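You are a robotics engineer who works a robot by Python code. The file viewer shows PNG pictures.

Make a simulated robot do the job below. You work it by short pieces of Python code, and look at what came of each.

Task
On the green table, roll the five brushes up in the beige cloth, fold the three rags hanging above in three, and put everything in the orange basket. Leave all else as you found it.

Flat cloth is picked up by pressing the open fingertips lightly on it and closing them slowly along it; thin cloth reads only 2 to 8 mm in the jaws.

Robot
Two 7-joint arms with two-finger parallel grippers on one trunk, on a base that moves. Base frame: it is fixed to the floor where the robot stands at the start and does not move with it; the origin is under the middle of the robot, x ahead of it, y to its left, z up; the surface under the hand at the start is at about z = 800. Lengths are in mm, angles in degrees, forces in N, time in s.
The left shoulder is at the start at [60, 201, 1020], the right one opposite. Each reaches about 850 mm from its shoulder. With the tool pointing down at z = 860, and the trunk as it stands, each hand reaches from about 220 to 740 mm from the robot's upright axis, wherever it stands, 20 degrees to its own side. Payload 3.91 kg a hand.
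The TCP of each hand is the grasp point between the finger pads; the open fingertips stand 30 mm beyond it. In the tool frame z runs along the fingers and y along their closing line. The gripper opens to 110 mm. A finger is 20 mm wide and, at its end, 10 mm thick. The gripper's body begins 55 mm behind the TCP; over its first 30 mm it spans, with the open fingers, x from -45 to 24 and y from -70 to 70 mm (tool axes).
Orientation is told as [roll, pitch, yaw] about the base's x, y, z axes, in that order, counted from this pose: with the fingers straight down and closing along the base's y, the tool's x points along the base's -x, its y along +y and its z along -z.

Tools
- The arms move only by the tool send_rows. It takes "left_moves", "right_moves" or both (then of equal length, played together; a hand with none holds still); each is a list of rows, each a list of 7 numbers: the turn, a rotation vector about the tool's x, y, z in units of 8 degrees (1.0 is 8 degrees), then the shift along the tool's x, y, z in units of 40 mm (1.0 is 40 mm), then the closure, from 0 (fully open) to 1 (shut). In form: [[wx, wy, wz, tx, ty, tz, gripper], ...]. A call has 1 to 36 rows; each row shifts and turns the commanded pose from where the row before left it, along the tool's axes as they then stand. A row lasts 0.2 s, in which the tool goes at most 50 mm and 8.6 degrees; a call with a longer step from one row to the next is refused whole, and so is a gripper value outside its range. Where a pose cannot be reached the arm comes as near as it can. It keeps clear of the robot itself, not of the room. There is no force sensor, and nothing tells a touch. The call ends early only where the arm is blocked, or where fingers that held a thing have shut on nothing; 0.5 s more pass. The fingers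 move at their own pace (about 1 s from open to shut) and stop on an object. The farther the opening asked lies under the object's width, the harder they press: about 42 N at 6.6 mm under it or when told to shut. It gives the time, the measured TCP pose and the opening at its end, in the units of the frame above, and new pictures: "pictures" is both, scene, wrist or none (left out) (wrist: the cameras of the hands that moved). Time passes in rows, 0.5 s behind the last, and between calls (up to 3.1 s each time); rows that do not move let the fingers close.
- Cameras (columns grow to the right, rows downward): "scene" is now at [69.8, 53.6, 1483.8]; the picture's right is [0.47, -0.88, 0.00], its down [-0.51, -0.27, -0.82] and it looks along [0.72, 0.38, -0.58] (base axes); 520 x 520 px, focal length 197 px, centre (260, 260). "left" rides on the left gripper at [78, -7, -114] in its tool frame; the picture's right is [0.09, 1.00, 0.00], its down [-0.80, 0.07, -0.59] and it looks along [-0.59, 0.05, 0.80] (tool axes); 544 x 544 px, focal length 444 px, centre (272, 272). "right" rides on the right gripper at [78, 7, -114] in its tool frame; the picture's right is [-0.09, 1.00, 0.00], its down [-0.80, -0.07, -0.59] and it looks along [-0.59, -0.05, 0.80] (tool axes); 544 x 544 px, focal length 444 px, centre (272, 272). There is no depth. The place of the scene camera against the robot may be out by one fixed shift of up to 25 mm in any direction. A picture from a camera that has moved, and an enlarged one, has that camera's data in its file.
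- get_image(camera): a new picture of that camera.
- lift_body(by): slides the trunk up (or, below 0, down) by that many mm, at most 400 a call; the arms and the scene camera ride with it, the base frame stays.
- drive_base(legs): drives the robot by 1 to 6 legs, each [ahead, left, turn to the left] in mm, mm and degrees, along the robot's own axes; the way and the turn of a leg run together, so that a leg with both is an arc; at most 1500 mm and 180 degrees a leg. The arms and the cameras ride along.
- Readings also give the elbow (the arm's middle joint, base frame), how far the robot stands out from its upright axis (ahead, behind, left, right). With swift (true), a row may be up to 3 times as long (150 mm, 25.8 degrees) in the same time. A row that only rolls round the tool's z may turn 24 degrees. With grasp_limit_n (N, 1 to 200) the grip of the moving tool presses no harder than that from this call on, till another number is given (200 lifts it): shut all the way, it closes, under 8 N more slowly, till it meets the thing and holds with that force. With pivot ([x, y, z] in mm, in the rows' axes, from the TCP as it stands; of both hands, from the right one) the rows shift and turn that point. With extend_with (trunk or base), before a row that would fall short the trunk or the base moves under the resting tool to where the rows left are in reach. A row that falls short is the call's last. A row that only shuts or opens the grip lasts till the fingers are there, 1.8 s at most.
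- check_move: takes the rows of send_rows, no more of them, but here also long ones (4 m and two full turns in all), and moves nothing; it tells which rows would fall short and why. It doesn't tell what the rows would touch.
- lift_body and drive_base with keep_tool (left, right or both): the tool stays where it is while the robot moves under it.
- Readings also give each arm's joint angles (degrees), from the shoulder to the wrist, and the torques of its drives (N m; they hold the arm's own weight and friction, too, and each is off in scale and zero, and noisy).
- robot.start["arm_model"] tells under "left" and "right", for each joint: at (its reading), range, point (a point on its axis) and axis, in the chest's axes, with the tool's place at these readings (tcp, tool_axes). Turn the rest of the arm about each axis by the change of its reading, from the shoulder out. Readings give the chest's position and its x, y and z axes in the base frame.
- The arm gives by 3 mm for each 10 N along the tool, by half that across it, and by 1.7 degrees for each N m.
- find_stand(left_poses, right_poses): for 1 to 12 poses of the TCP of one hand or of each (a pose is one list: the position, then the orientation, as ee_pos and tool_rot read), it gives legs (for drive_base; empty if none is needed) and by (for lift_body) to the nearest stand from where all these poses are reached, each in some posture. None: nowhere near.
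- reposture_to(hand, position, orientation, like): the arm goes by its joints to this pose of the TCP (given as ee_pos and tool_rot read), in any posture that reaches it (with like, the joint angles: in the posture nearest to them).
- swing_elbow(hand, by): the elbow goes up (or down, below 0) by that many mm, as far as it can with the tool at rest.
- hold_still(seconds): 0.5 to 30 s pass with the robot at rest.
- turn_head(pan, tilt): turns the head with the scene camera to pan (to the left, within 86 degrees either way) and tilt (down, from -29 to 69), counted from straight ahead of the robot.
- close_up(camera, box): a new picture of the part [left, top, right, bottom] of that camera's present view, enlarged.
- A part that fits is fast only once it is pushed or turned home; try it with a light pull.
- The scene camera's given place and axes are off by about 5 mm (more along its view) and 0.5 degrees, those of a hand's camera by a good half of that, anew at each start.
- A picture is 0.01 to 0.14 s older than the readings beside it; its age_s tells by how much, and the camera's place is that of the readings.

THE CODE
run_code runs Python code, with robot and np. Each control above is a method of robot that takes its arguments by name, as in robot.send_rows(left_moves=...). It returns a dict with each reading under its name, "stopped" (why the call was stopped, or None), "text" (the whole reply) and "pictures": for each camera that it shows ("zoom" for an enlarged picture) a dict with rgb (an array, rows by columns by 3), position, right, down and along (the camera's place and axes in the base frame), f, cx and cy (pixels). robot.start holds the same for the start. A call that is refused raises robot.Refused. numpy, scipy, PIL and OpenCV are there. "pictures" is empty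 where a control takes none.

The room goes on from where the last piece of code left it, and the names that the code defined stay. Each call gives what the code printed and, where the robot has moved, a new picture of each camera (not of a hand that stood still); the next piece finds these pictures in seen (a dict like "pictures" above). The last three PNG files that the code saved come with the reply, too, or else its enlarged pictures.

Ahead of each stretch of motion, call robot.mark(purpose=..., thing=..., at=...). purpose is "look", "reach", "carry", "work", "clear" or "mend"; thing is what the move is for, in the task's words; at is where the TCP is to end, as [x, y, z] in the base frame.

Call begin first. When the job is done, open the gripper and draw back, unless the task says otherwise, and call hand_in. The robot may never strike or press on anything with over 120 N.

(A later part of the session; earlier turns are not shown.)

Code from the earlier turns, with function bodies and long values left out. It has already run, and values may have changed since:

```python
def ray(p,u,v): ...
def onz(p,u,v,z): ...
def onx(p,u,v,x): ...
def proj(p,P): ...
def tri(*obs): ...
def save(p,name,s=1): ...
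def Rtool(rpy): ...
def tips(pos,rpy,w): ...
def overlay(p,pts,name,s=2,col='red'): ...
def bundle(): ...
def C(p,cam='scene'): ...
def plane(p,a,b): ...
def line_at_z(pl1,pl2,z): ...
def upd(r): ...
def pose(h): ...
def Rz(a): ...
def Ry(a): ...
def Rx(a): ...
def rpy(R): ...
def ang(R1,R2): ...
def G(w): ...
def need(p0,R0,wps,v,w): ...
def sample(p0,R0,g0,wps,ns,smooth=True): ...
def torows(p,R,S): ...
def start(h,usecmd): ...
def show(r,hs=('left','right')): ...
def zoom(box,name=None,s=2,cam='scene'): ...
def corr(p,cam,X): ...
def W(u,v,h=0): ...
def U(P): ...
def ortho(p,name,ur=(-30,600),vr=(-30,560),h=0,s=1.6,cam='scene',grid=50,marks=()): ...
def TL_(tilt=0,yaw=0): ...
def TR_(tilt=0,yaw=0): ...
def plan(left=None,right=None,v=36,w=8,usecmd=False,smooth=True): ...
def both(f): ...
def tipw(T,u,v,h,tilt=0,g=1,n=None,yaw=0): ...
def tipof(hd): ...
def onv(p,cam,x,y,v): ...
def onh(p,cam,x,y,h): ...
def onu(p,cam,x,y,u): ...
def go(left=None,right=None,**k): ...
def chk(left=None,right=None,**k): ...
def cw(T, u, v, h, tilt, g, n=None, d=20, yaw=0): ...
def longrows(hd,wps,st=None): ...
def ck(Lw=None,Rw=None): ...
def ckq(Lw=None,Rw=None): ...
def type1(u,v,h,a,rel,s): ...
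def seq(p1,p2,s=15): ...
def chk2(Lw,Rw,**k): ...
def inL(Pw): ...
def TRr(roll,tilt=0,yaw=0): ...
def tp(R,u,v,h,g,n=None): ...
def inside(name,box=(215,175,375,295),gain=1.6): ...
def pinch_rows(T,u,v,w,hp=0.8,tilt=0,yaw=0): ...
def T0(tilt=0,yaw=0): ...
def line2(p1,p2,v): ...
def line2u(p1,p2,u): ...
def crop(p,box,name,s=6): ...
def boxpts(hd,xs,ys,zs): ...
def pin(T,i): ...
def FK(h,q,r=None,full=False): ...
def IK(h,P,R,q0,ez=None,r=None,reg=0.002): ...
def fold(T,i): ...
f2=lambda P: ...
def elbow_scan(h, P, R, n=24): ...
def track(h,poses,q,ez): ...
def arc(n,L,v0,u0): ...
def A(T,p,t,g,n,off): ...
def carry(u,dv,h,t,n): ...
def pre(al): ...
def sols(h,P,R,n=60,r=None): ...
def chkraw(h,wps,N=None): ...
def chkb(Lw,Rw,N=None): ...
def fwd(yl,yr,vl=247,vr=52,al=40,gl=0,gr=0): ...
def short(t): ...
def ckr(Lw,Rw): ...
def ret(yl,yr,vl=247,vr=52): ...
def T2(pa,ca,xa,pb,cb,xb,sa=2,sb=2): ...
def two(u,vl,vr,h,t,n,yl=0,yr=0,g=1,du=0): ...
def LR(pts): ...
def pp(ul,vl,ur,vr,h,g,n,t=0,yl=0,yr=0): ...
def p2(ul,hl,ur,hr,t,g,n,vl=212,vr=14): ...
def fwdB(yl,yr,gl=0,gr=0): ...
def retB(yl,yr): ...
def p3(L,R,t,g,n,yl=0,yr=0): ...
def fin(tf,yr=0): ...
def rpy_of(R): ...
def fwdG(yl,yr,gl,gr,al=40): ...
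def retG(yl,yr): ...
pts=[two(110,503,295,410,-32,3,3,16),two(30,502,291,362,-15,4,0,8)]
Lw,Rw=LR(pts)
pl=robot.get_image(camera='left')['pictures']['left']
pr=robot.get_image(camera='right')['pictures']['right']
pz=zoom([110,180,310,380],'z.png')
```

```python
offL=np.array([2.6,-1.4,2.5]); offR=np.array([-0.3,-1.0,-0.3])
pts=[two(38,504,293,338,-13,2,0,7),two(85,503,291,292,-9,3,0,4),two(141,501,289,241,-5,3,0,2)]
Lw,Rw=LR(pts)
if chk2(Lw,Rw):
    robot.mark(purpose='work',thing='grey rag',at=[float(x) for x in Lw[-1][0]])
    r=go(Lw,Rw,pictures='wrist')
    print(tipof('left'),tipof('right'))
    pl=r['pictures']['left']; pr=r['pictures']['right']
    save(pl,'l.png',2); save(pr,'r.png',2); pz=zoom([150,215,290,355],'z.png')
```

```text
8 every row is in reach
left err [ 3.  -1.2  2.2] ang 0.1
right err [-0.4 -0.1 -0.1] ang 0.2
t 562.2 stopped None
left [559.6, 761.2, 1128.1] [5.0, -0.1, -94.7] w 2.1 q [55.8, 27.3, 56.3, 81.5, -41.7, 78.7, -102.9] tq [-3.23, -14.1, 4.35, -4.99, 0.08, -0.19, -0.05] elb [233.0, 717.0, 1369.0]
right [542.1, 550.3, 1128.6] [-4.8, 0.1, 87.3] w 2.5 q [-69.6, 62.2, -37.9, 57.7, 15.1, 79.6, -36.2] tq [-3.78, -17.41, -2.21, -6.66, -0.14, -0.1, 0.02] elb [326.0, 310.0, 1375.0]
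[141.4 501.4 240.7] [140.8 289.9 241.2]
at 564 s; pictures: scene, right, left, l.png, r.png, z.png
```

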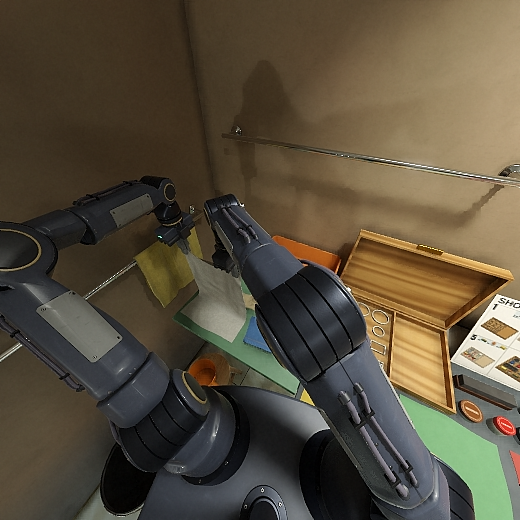

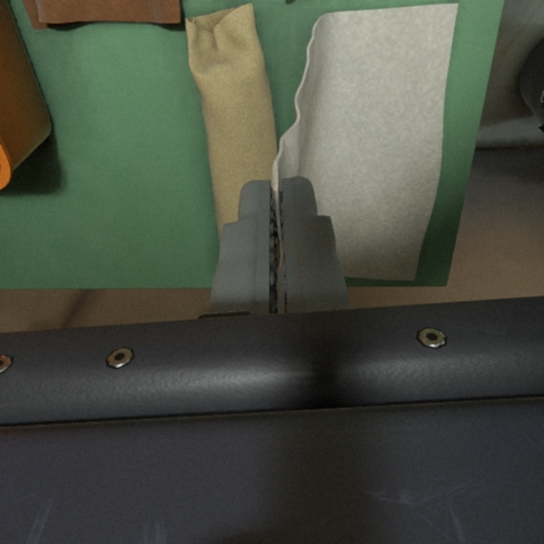

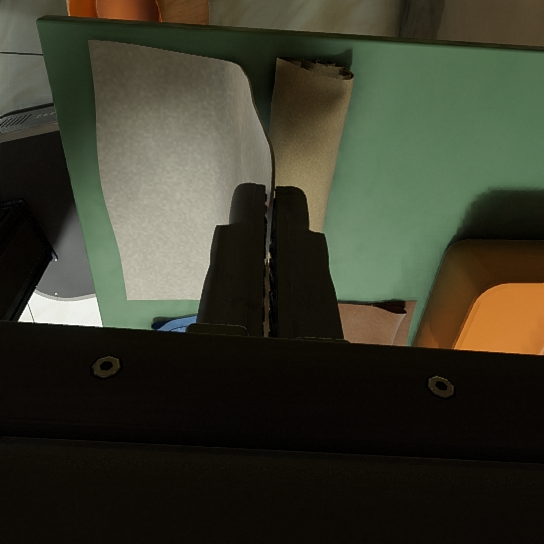

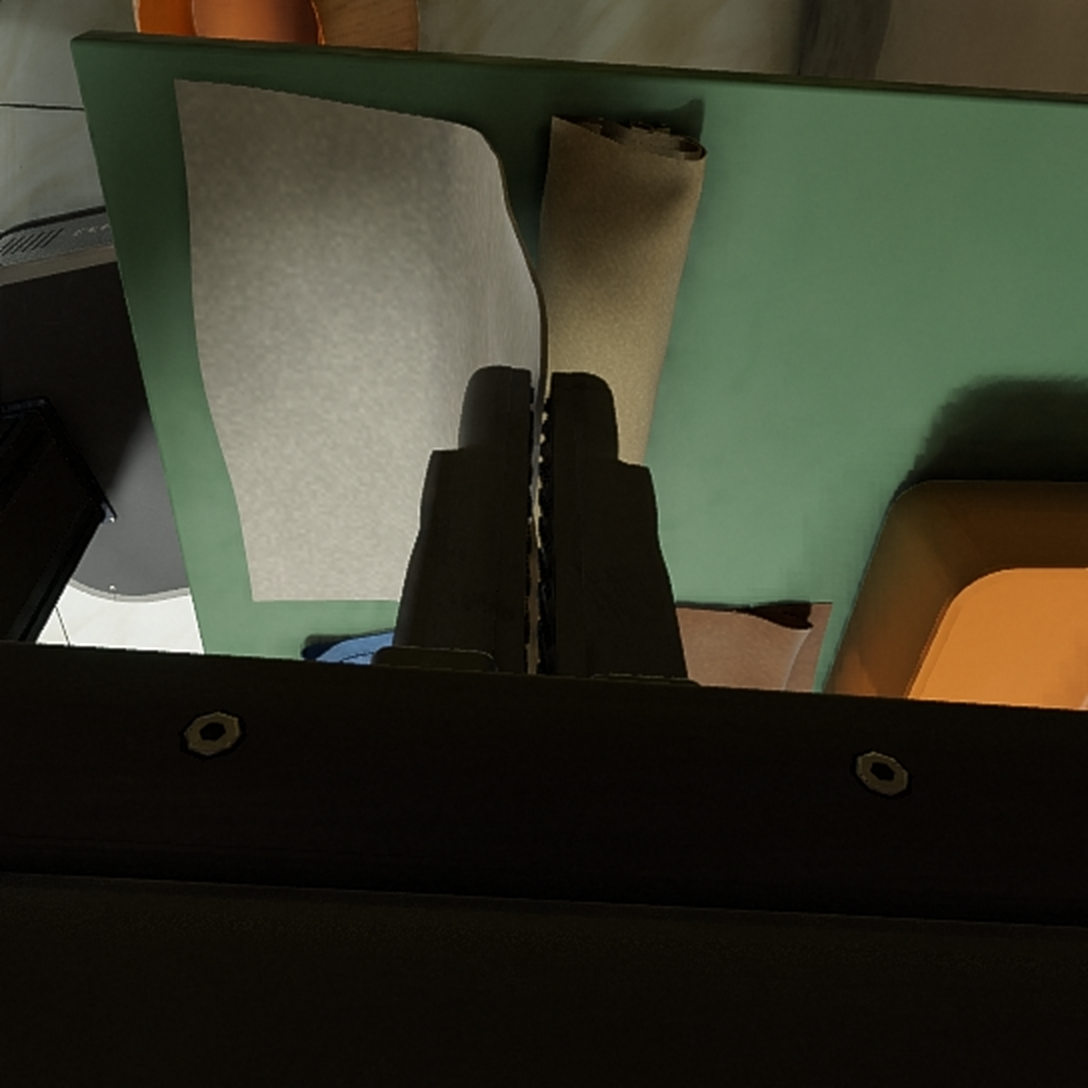

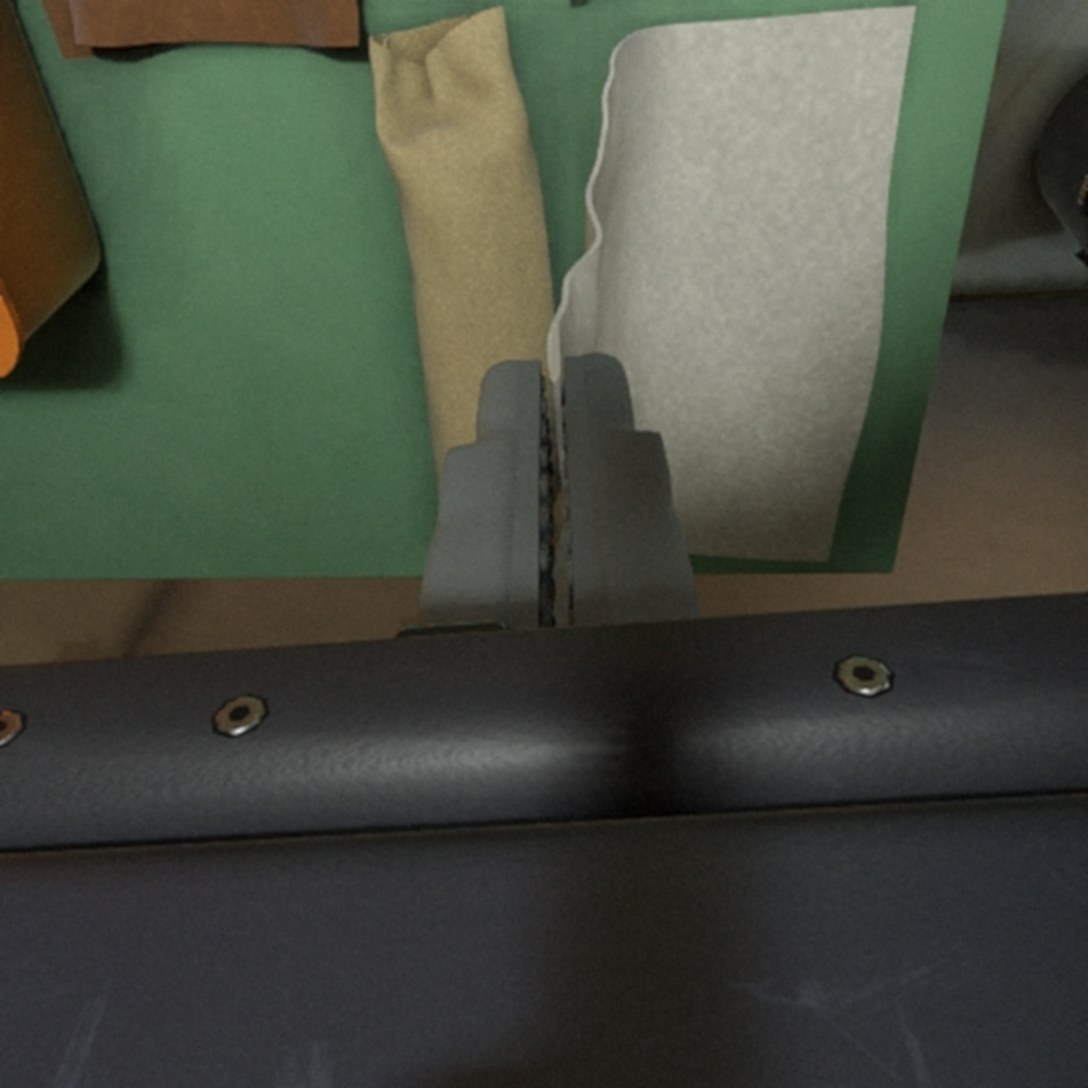

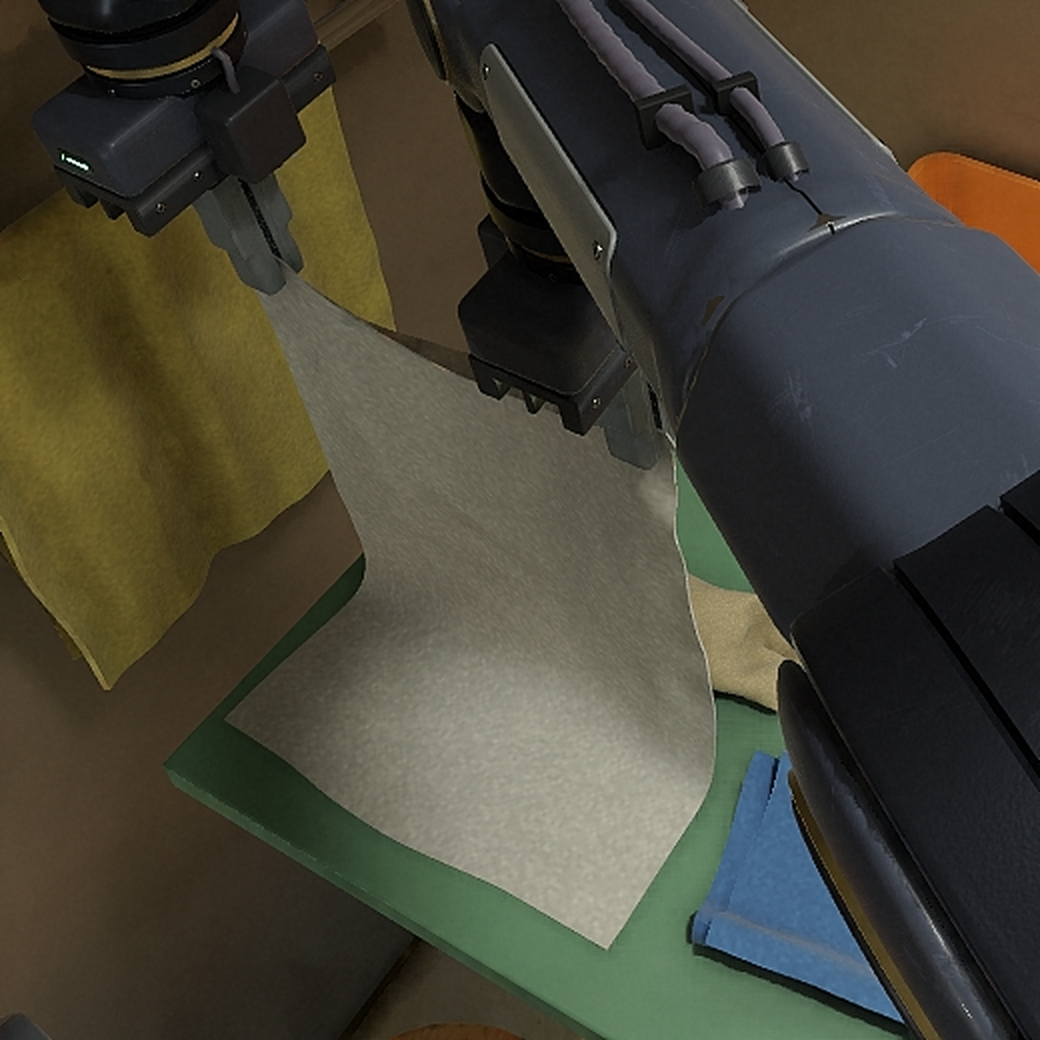

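```python
print('L',[np.round(onh(pl,'left',x/2,y/2,1)[:2]).tolist() for x,y in [(175,80),(192,250),(200,370),(235,500),(253,600),(395,601),(440,120)]])
print('R',[np.round(onh(pr,'right',x/2,y/2,1)[:2]).tolist() for x,y in [(915,7),(890,180),(882,340),(845,490),(828,561),(690,556),(660,26)]])
print('S',[np.round(onh(pz,'scene',x/2,y/2,1)[:2]).tolist() for x,y in [(225,719),(370,825),(490,882),(609,948),(680,835),(330,620)]])
```

```text
L [[26.0, 507.0], [23.0, 444.0], [18.0, 390.0], [25.0, 320.0], [27.0, 255.0], [103.0, 255.0], [123.0, 500.0]]
R [[26.0, 258.0], [25.0, 317.0], [17.0, 386.0], [22.0, 465.0], [25.0, 510.0], [97.0, 507.0], [117.0, 259.0]]
S [[27.0, 506.0], [21.0, 397.0], [28.0, 325.0], [30.0, 255.0], [95.0, 257.0], [103.0, 501.0]]
at 564 s; pictures: none, as the robot has not moved
```

```python
pts=[two(88,497,284,180,0,3,0,1),two(30,492,279,125,4,4,0,0)]
Lw,Rw=LR(pts)
if chk2(Lw,Rw):
    robot.mark(purpose='work',thing='grey rag',at=[float(x) for x in Lw[-1][0]])
    r=go(Lw,Rw,pictures='wrist')
    print(tipof('left'),tipof('right'))
    pl=r['pictures']['left']; pr=r['pictures']['right']
    save(pl,'l.png',2); save(pr,'r.png',2); pz=zoom([150,235,290,375],'z.png')
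```

```text
7 every row is in reach
left err [ 1.9 -1.5  3.5] ang 0.3
right err [0.5 1.  1. ] ang 0.2
t 566.5 stopped None
left [451.9, 760.4, 1013.4] [-4.2, 0.2, -94.5] w 2.1 q [68.7, 25.0, 51.6, 104.0, -46.3, 64.5, -102.1] tq [-2.45, -12.49, 3.85, -4.21, -0.03, 0.08, -0.02] elb [197.0, 717.0, 1373.0]
right [436.2, 550.0, 1013.7] [4.1, 0.2, 85.5] w 2.5 q [-75.8, 64.4, -31.0, 77.8, 23.3, 63.3, -32.2] tq [-2.38, -16.25, -1.69, -6.16, 0.05, 0.18, 0.01] elb [293.0, 323.0, 1370.0]
[ 29.3 492.1 126. ] [ 30.6 280.9 126.3]
at 567 s; pictures: scene, right, left, l.png, r.png, z.png
```

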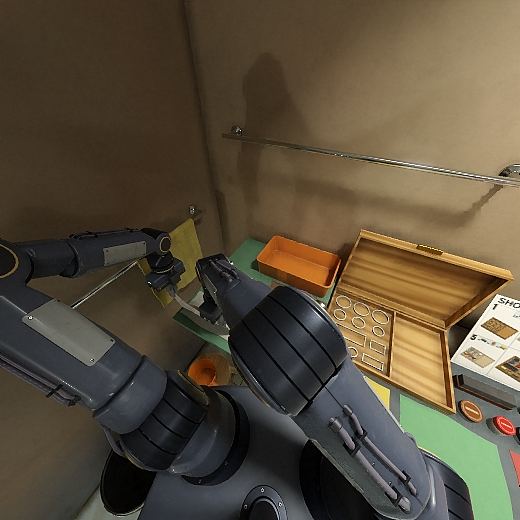

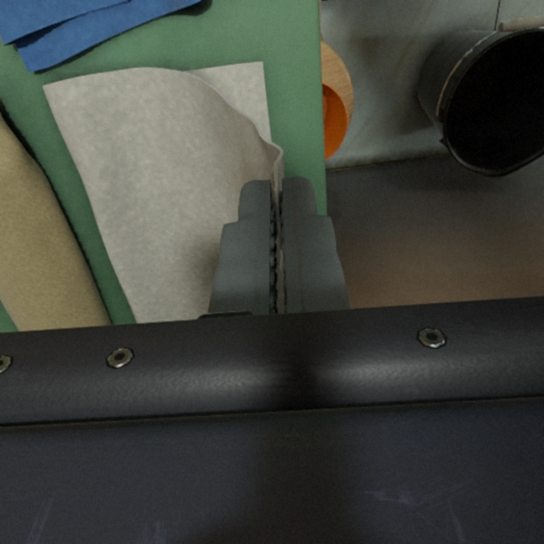

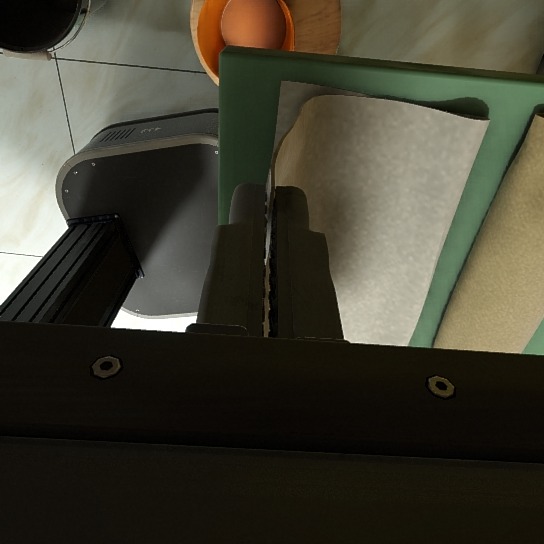

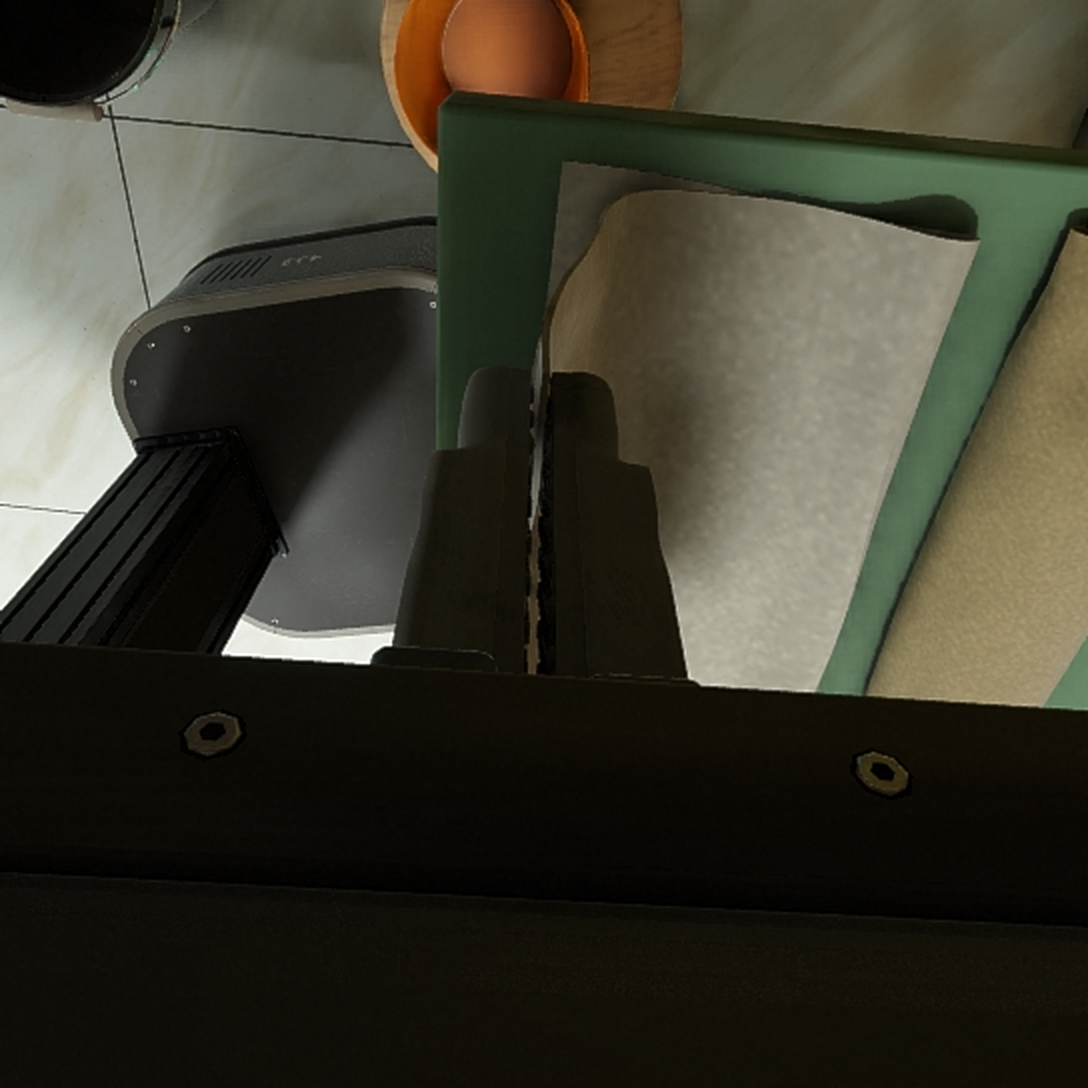

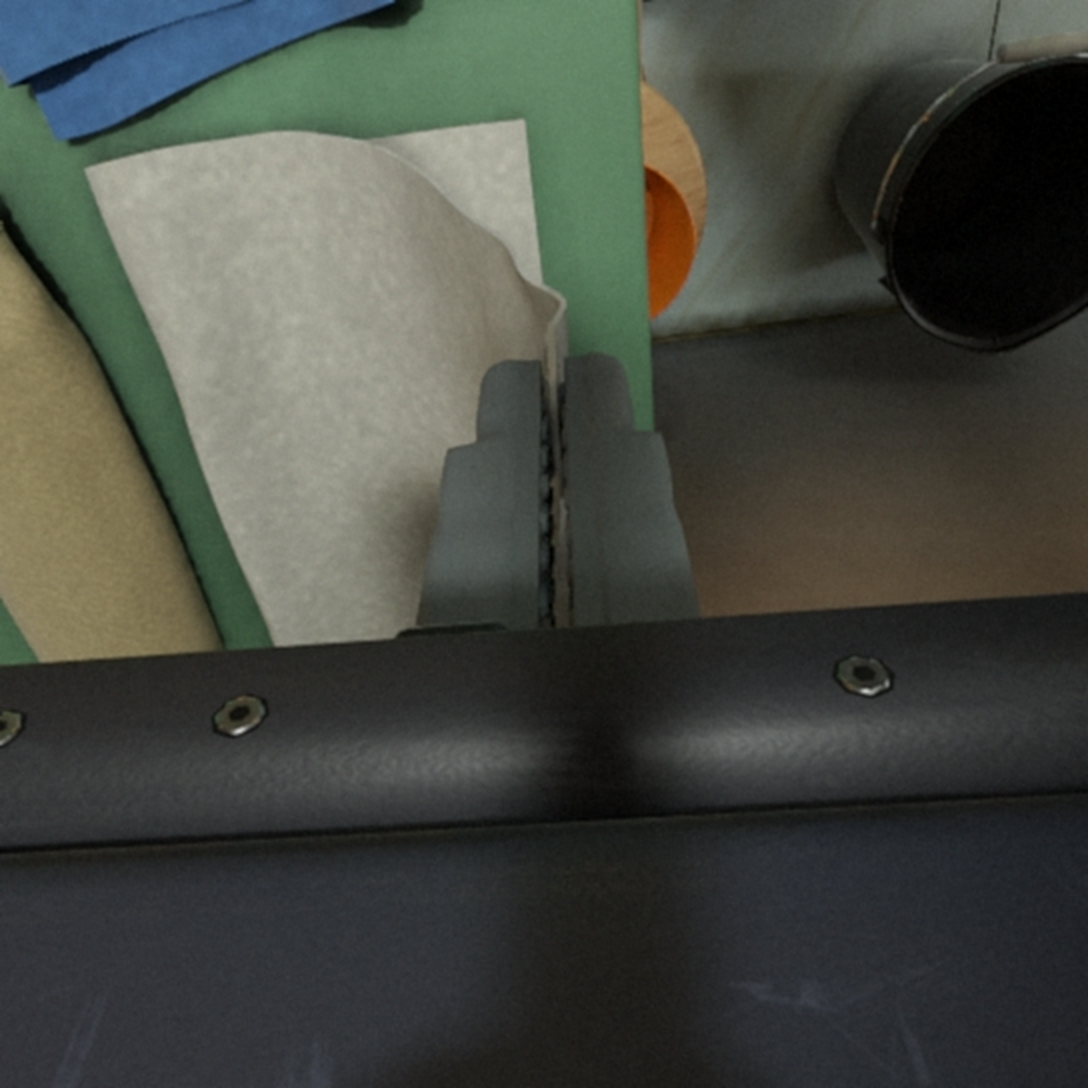

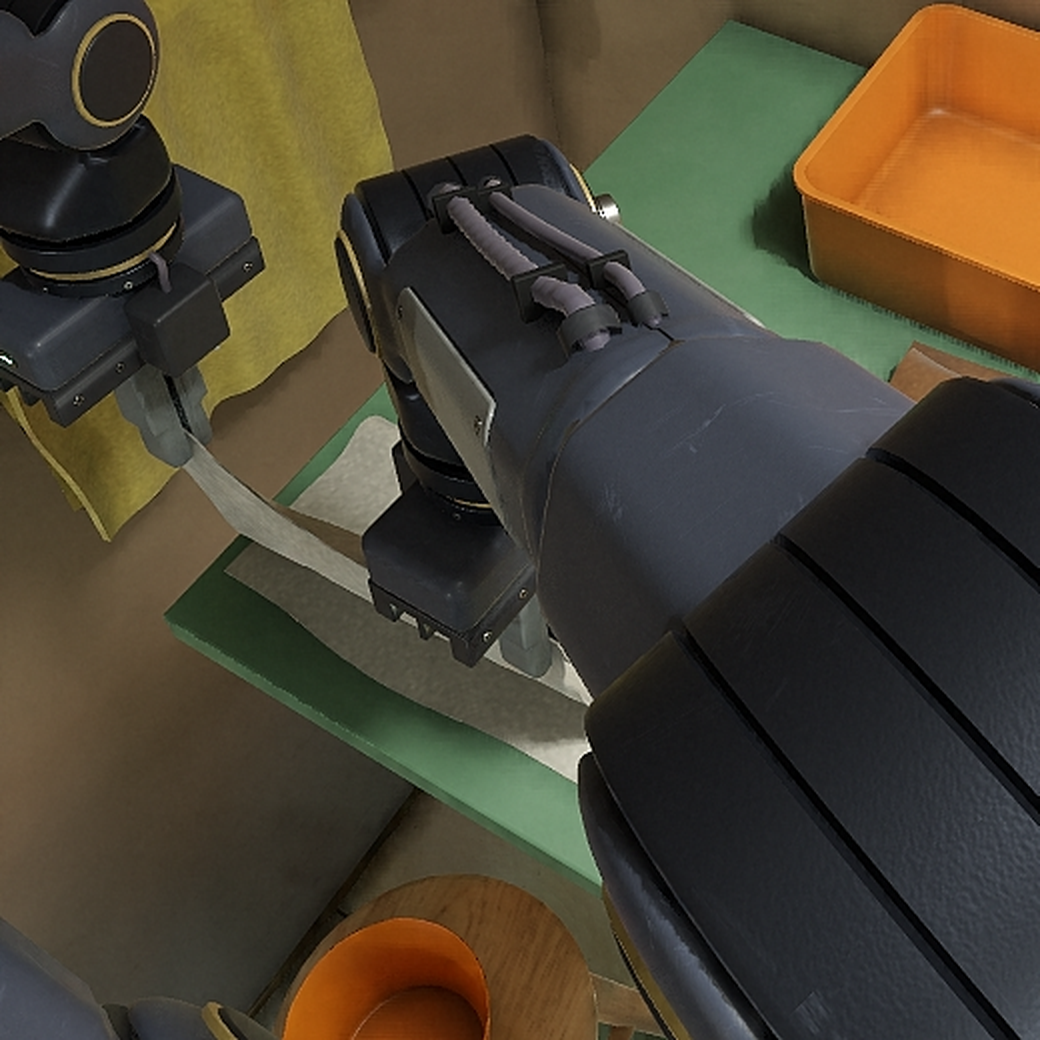

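```python
print('L fold',[np.round(onh(pl,'left',x/2,y/2,7)[:2]).tolist() for x,y in [(978,242),(930,370),(880,510),(820,690)]], 'hem',np.round(onh(pl,'left',563/2,161/2,1)[:2]),'edge',[np.round(onh(pl,'left',x/2,y/2,10)[:2]).tolist() for x,y in [(650,191),(780,198),(880,220)]])
print('R fold',[np.round(onh(pr,'right',x/2,y/2,7)[:2]).tolist() for x,y in [(86,170),(150,330),(200,470),(272,645)]],'hem',np.round(onh(pr,'right',525/2,120/2,1)[:2]),'edge',[np.round(onh(pr,'right',x/2,y/2,10)[:2]).tolist() for x,y in [(180,145),(280,131),(380,143)]])
```

```text
L fold [[143.0, 500.0], [143.0, 462.0], [144.0, 410.0], [147.0, 325.0]] hem [ 26. 507.] edge [[50.0, 504.0], [85.0, 506.0], [113.0, 504.0]]
R fold [[146.0, 255.0], [145.0, 301.0], [146.0, 350.0], [143.0, 430.0]] hem [ 26. 257.] edge [[118.0, 251.0], [92.0, 251.0], [66.0, 256.0]]
at 567 s; pictures: none, as the robot has not moved
```

```python
offL=np.array([2.2,-1.4,2.8]); offR=np.array([0.2,-0.5,0.3])
pts=[two(74,490,277,68,15,3,0,0),two(122,488,275,18,28,4,0,0)]
Lw,Rw=LR(pts)
if chk2(Lw,Rw):
    robot.mark(purpose='work',thing='grey rag',at=[float(x) for x in Lw[-1][0]])
    r=go(Lw,Rw,pictures='wrist')
    print(tipof('left'),tipof('right'))
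    pl=r['pictures']['left']; pr=r['pictures']['right']
    save(pl,'l.png',2); save(pr,'r.png',2); pz=zoom([165,255,275,365],'z.png')
```

```text
7 every row is in reach
left err [ 0.8 -1.8  2.7] ang 0.4
right err [-0.5  0.6  0.5] ang 0.2
t 568.7 stopped None
left [554.5, 747.8, 901.9] [-28.4, 0.0, -94.5] w 2.1 q [37.3, 59.4, 34.2, 70.9, -58.6, 90.0, -92.7] tq [-4.87, -17.89, 3.59, -3.07, 0.05, 0.47, 0.06] elb [374.0, 745.0, 1232.0]
right [538.0, 536.8, 902.2] [28.0, -0.1, 85.6] w 2.5 q [-46.4, 82.8, -22.0, 54.7, 30.0, 76.5, -48.3] tq [-5.35, -20.26, -0.57, -5.55, 0.32, 0.4, 0.02] elb [450.0, 338.0, 1254.0]
[120.6 487.7  18. ] [121.2 276.   18.2]
at 569 s; pictures: scene, right, left, l.png, r.png, z.png
```

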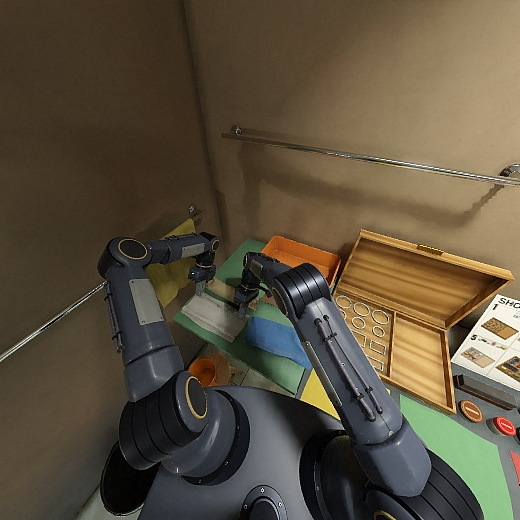

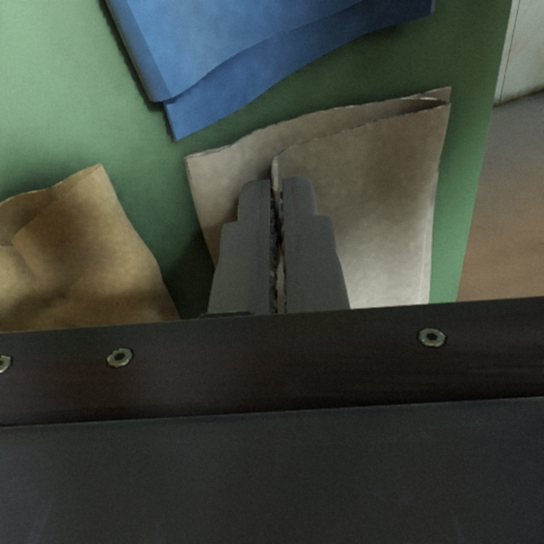

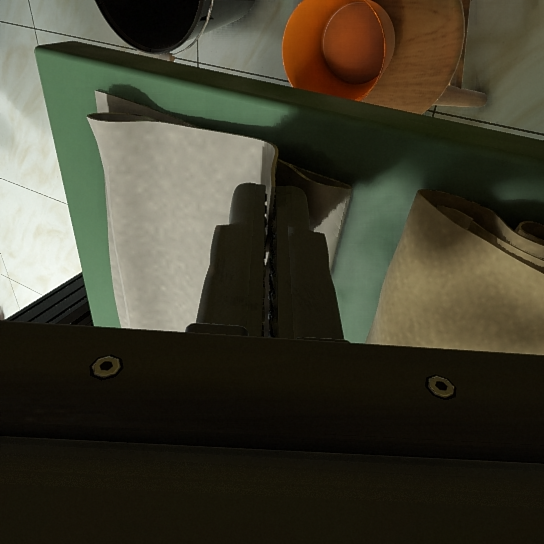

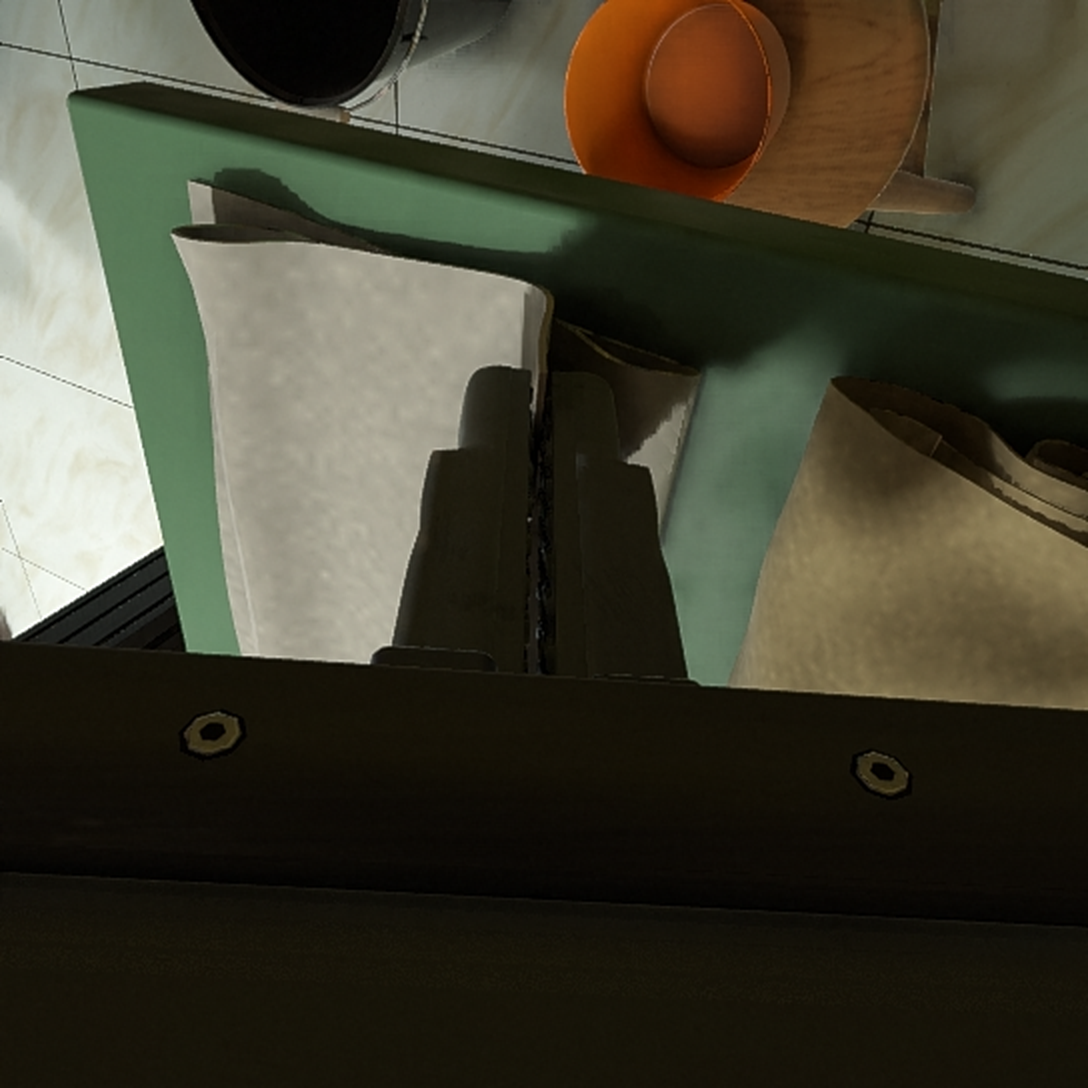

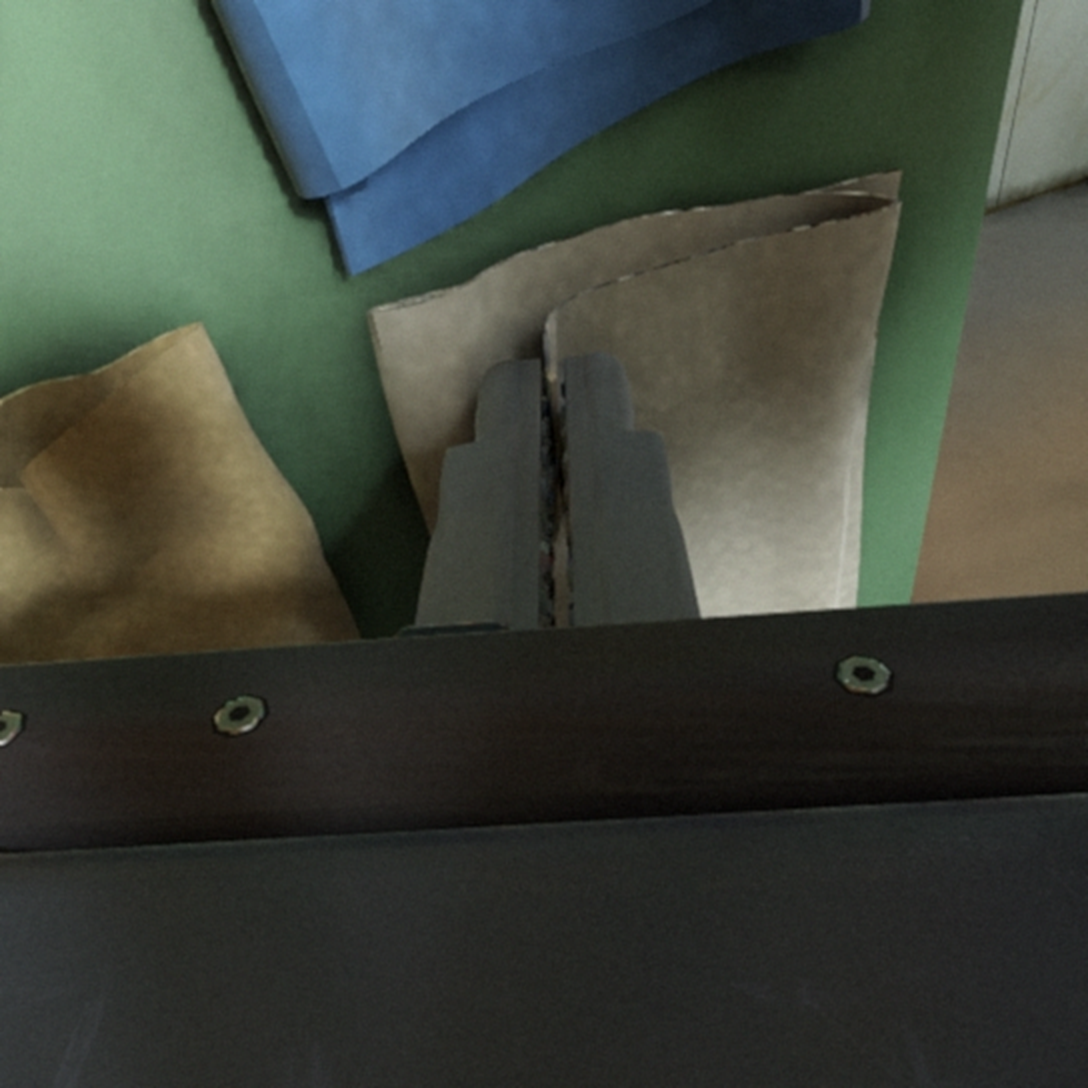

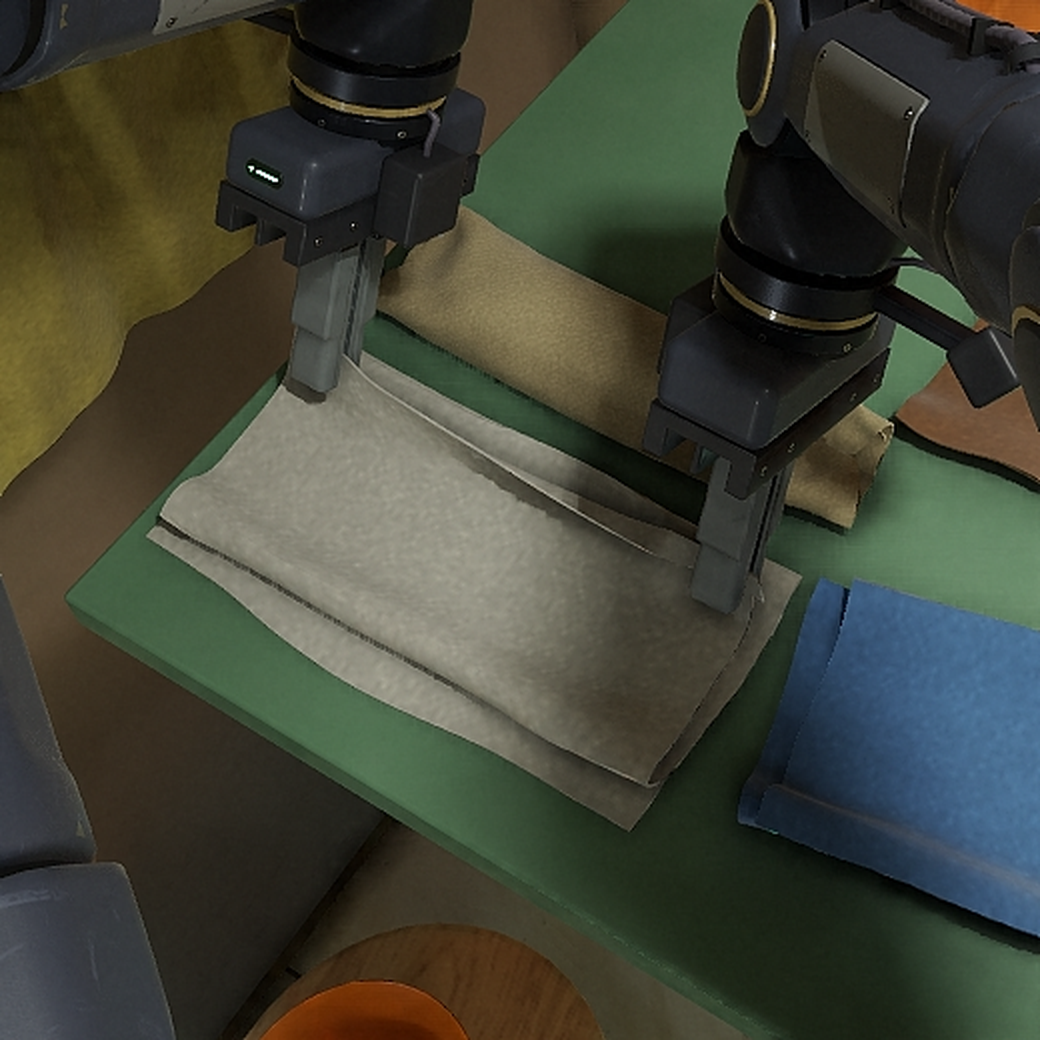

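```python
g=G(13)
pts=[two(123,488,275,18,28,1,g=g)]
Lw,Rw=LR(pts)
robot.mark(purpose='clear',thing='grey rag',at=[float(x) for x in W(156,488,76)])
pts=[two(122,488,275,18,28,1,g=g),two(140,488,275,24,28,2,g=g),two(157,489,275,47,25,2,g=G(16))]
Lw,Rw=LR(pts)
pts2=[two(195,494,274,64,11,2,g=G(24)),two(219,497,274,50,0,2,g=G(27))]
Lw2,Rw2=LR(pts2)
if chk2(Lw+Lw2,Rw+Rw2):
    r=go(Lw,Rw,quiet=True)
    robot.mark(purpose='reach',thing='beige cloth rolled round the five brushes',at=[float(x) for x in Lw2[-1][0]])
    r=go(Lw2,Rw2,pictures='wrist')
    print(tipof('left'),tipof('right'))
    pl=r['pictures']['left']; pr=r['pictures']['right']
    save(pl,'l.png',2); save(pr,'r.png',2); pz=zoom([165,255,275,365],'z.png')
```

```text
9 every row is in reach
left err [ 2.  -1.5  3. ] ang 0.5
right err [-0.1  0.2  0.7] ang 0.2
t 572.3 stopped None
left [639.1, 750.4, 937.7] [-0.5, -0.2, -94.6] w 26.0 q [41.4, 54.3, 42.8, 72.6, -58.3, 69.9, -93.6] tq [-5.13, -16.96, 4.75, -2.95, -0.02, -0.11, -0.01] elb [347.0, 753.0, 1254.0]
right [621.0, 528.8, 937.9] [0.1, 0.0, 85.6] w 25.5 q [-54.4, 78.2, -33.8, 58.3, 20.8, 62.5, -45.0] tq [-4.36, -19.42, -1.68, -6.34, -0.07, -0.02, 0.01] elb [409.0, 346.0, 1288.0]
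[218.7 497.   50.2] [218.6 274.7  50.4]
at 572 s; pictures: scene, right, left, l.png, r.png, z.png
```

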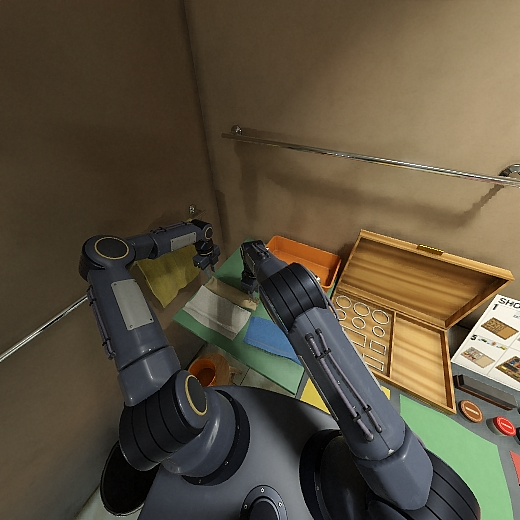

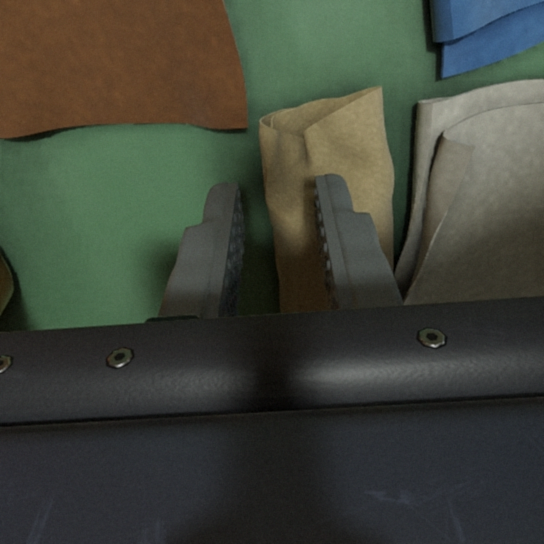

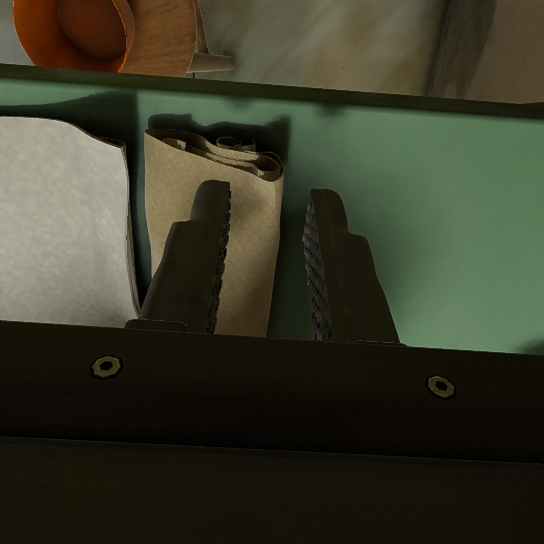

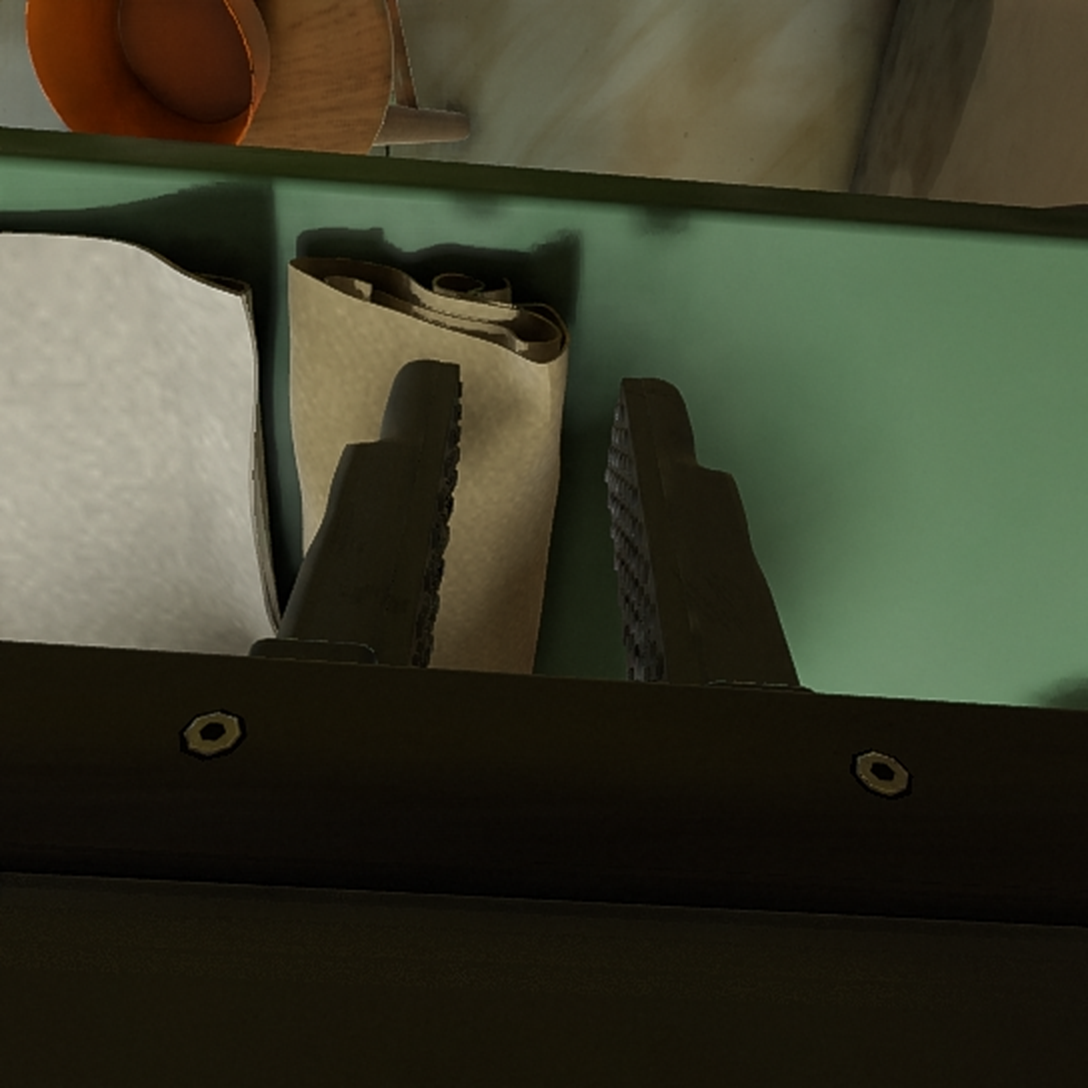

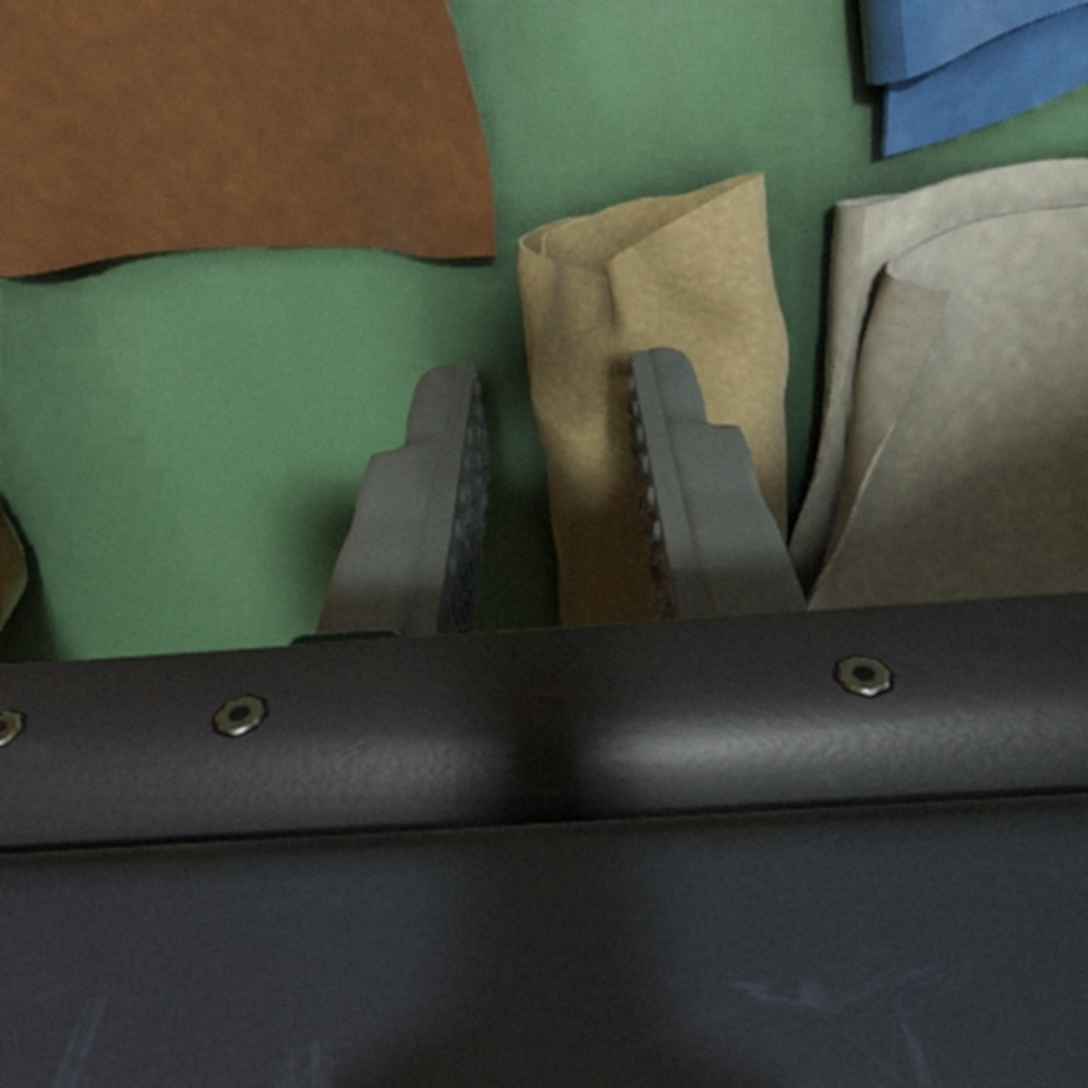

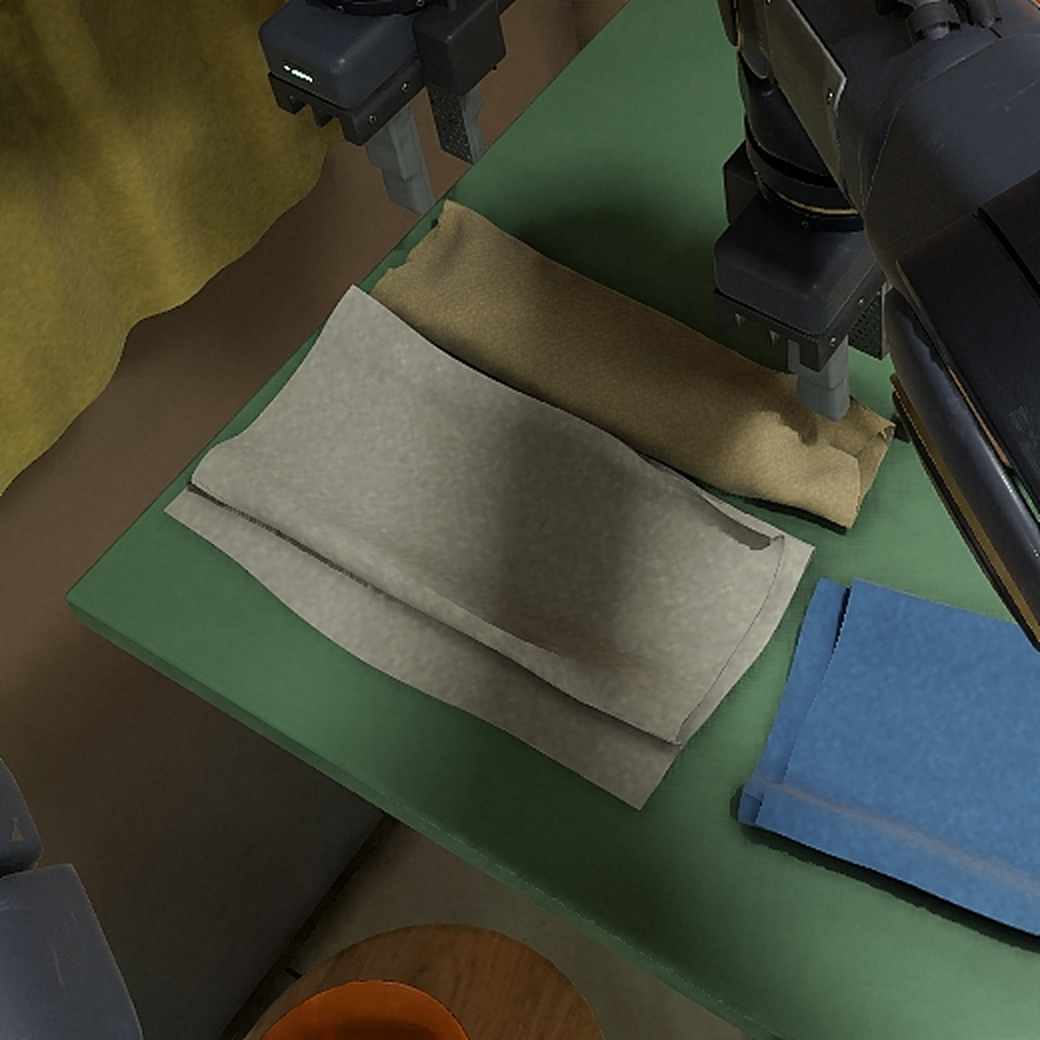

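```python
f=lambda pts,h: [np.round(onh(pz,'scene',x/2,y/2,h)[:2]).tolist() for x,y in pts]
print('bottom hem',f([(164,510),(260,597),(350,660),(480,715),(641,808)],1))
print('near fold',f([(190,483),(350,570),(500,650),(680,742)],7))
print('far',f([(355,285),(450,355),(600,430),(700,485),(815,548)],6))
print('top hem right',f([(785,537),(765,548),(700,505)],12))
z2=zoom([228,300,262,334],'z.png')
z3=zoom([380,100,520,330],'r.png',cam='right')
```

```text
bottom hem [[41.0, 508.0], [32.0, 444.0], [29.0, 393.0], [37.0, 333.0], [39.0, 257.0]]
near fold [[55.0, 504.0], [58.0, 417.0], [61.0, 341.0], [65.0, 257.0]]
far [[172.0, 516.0], [163.0, 452.0], [165.0, 369.0], [164.0, 315.0], [163.0, 256.0]]
top hem right [[158.0, 268.0], [150.0, 272.0], [153.0, 307.0]]
at 572 s; pictures: z.png, r.png
```

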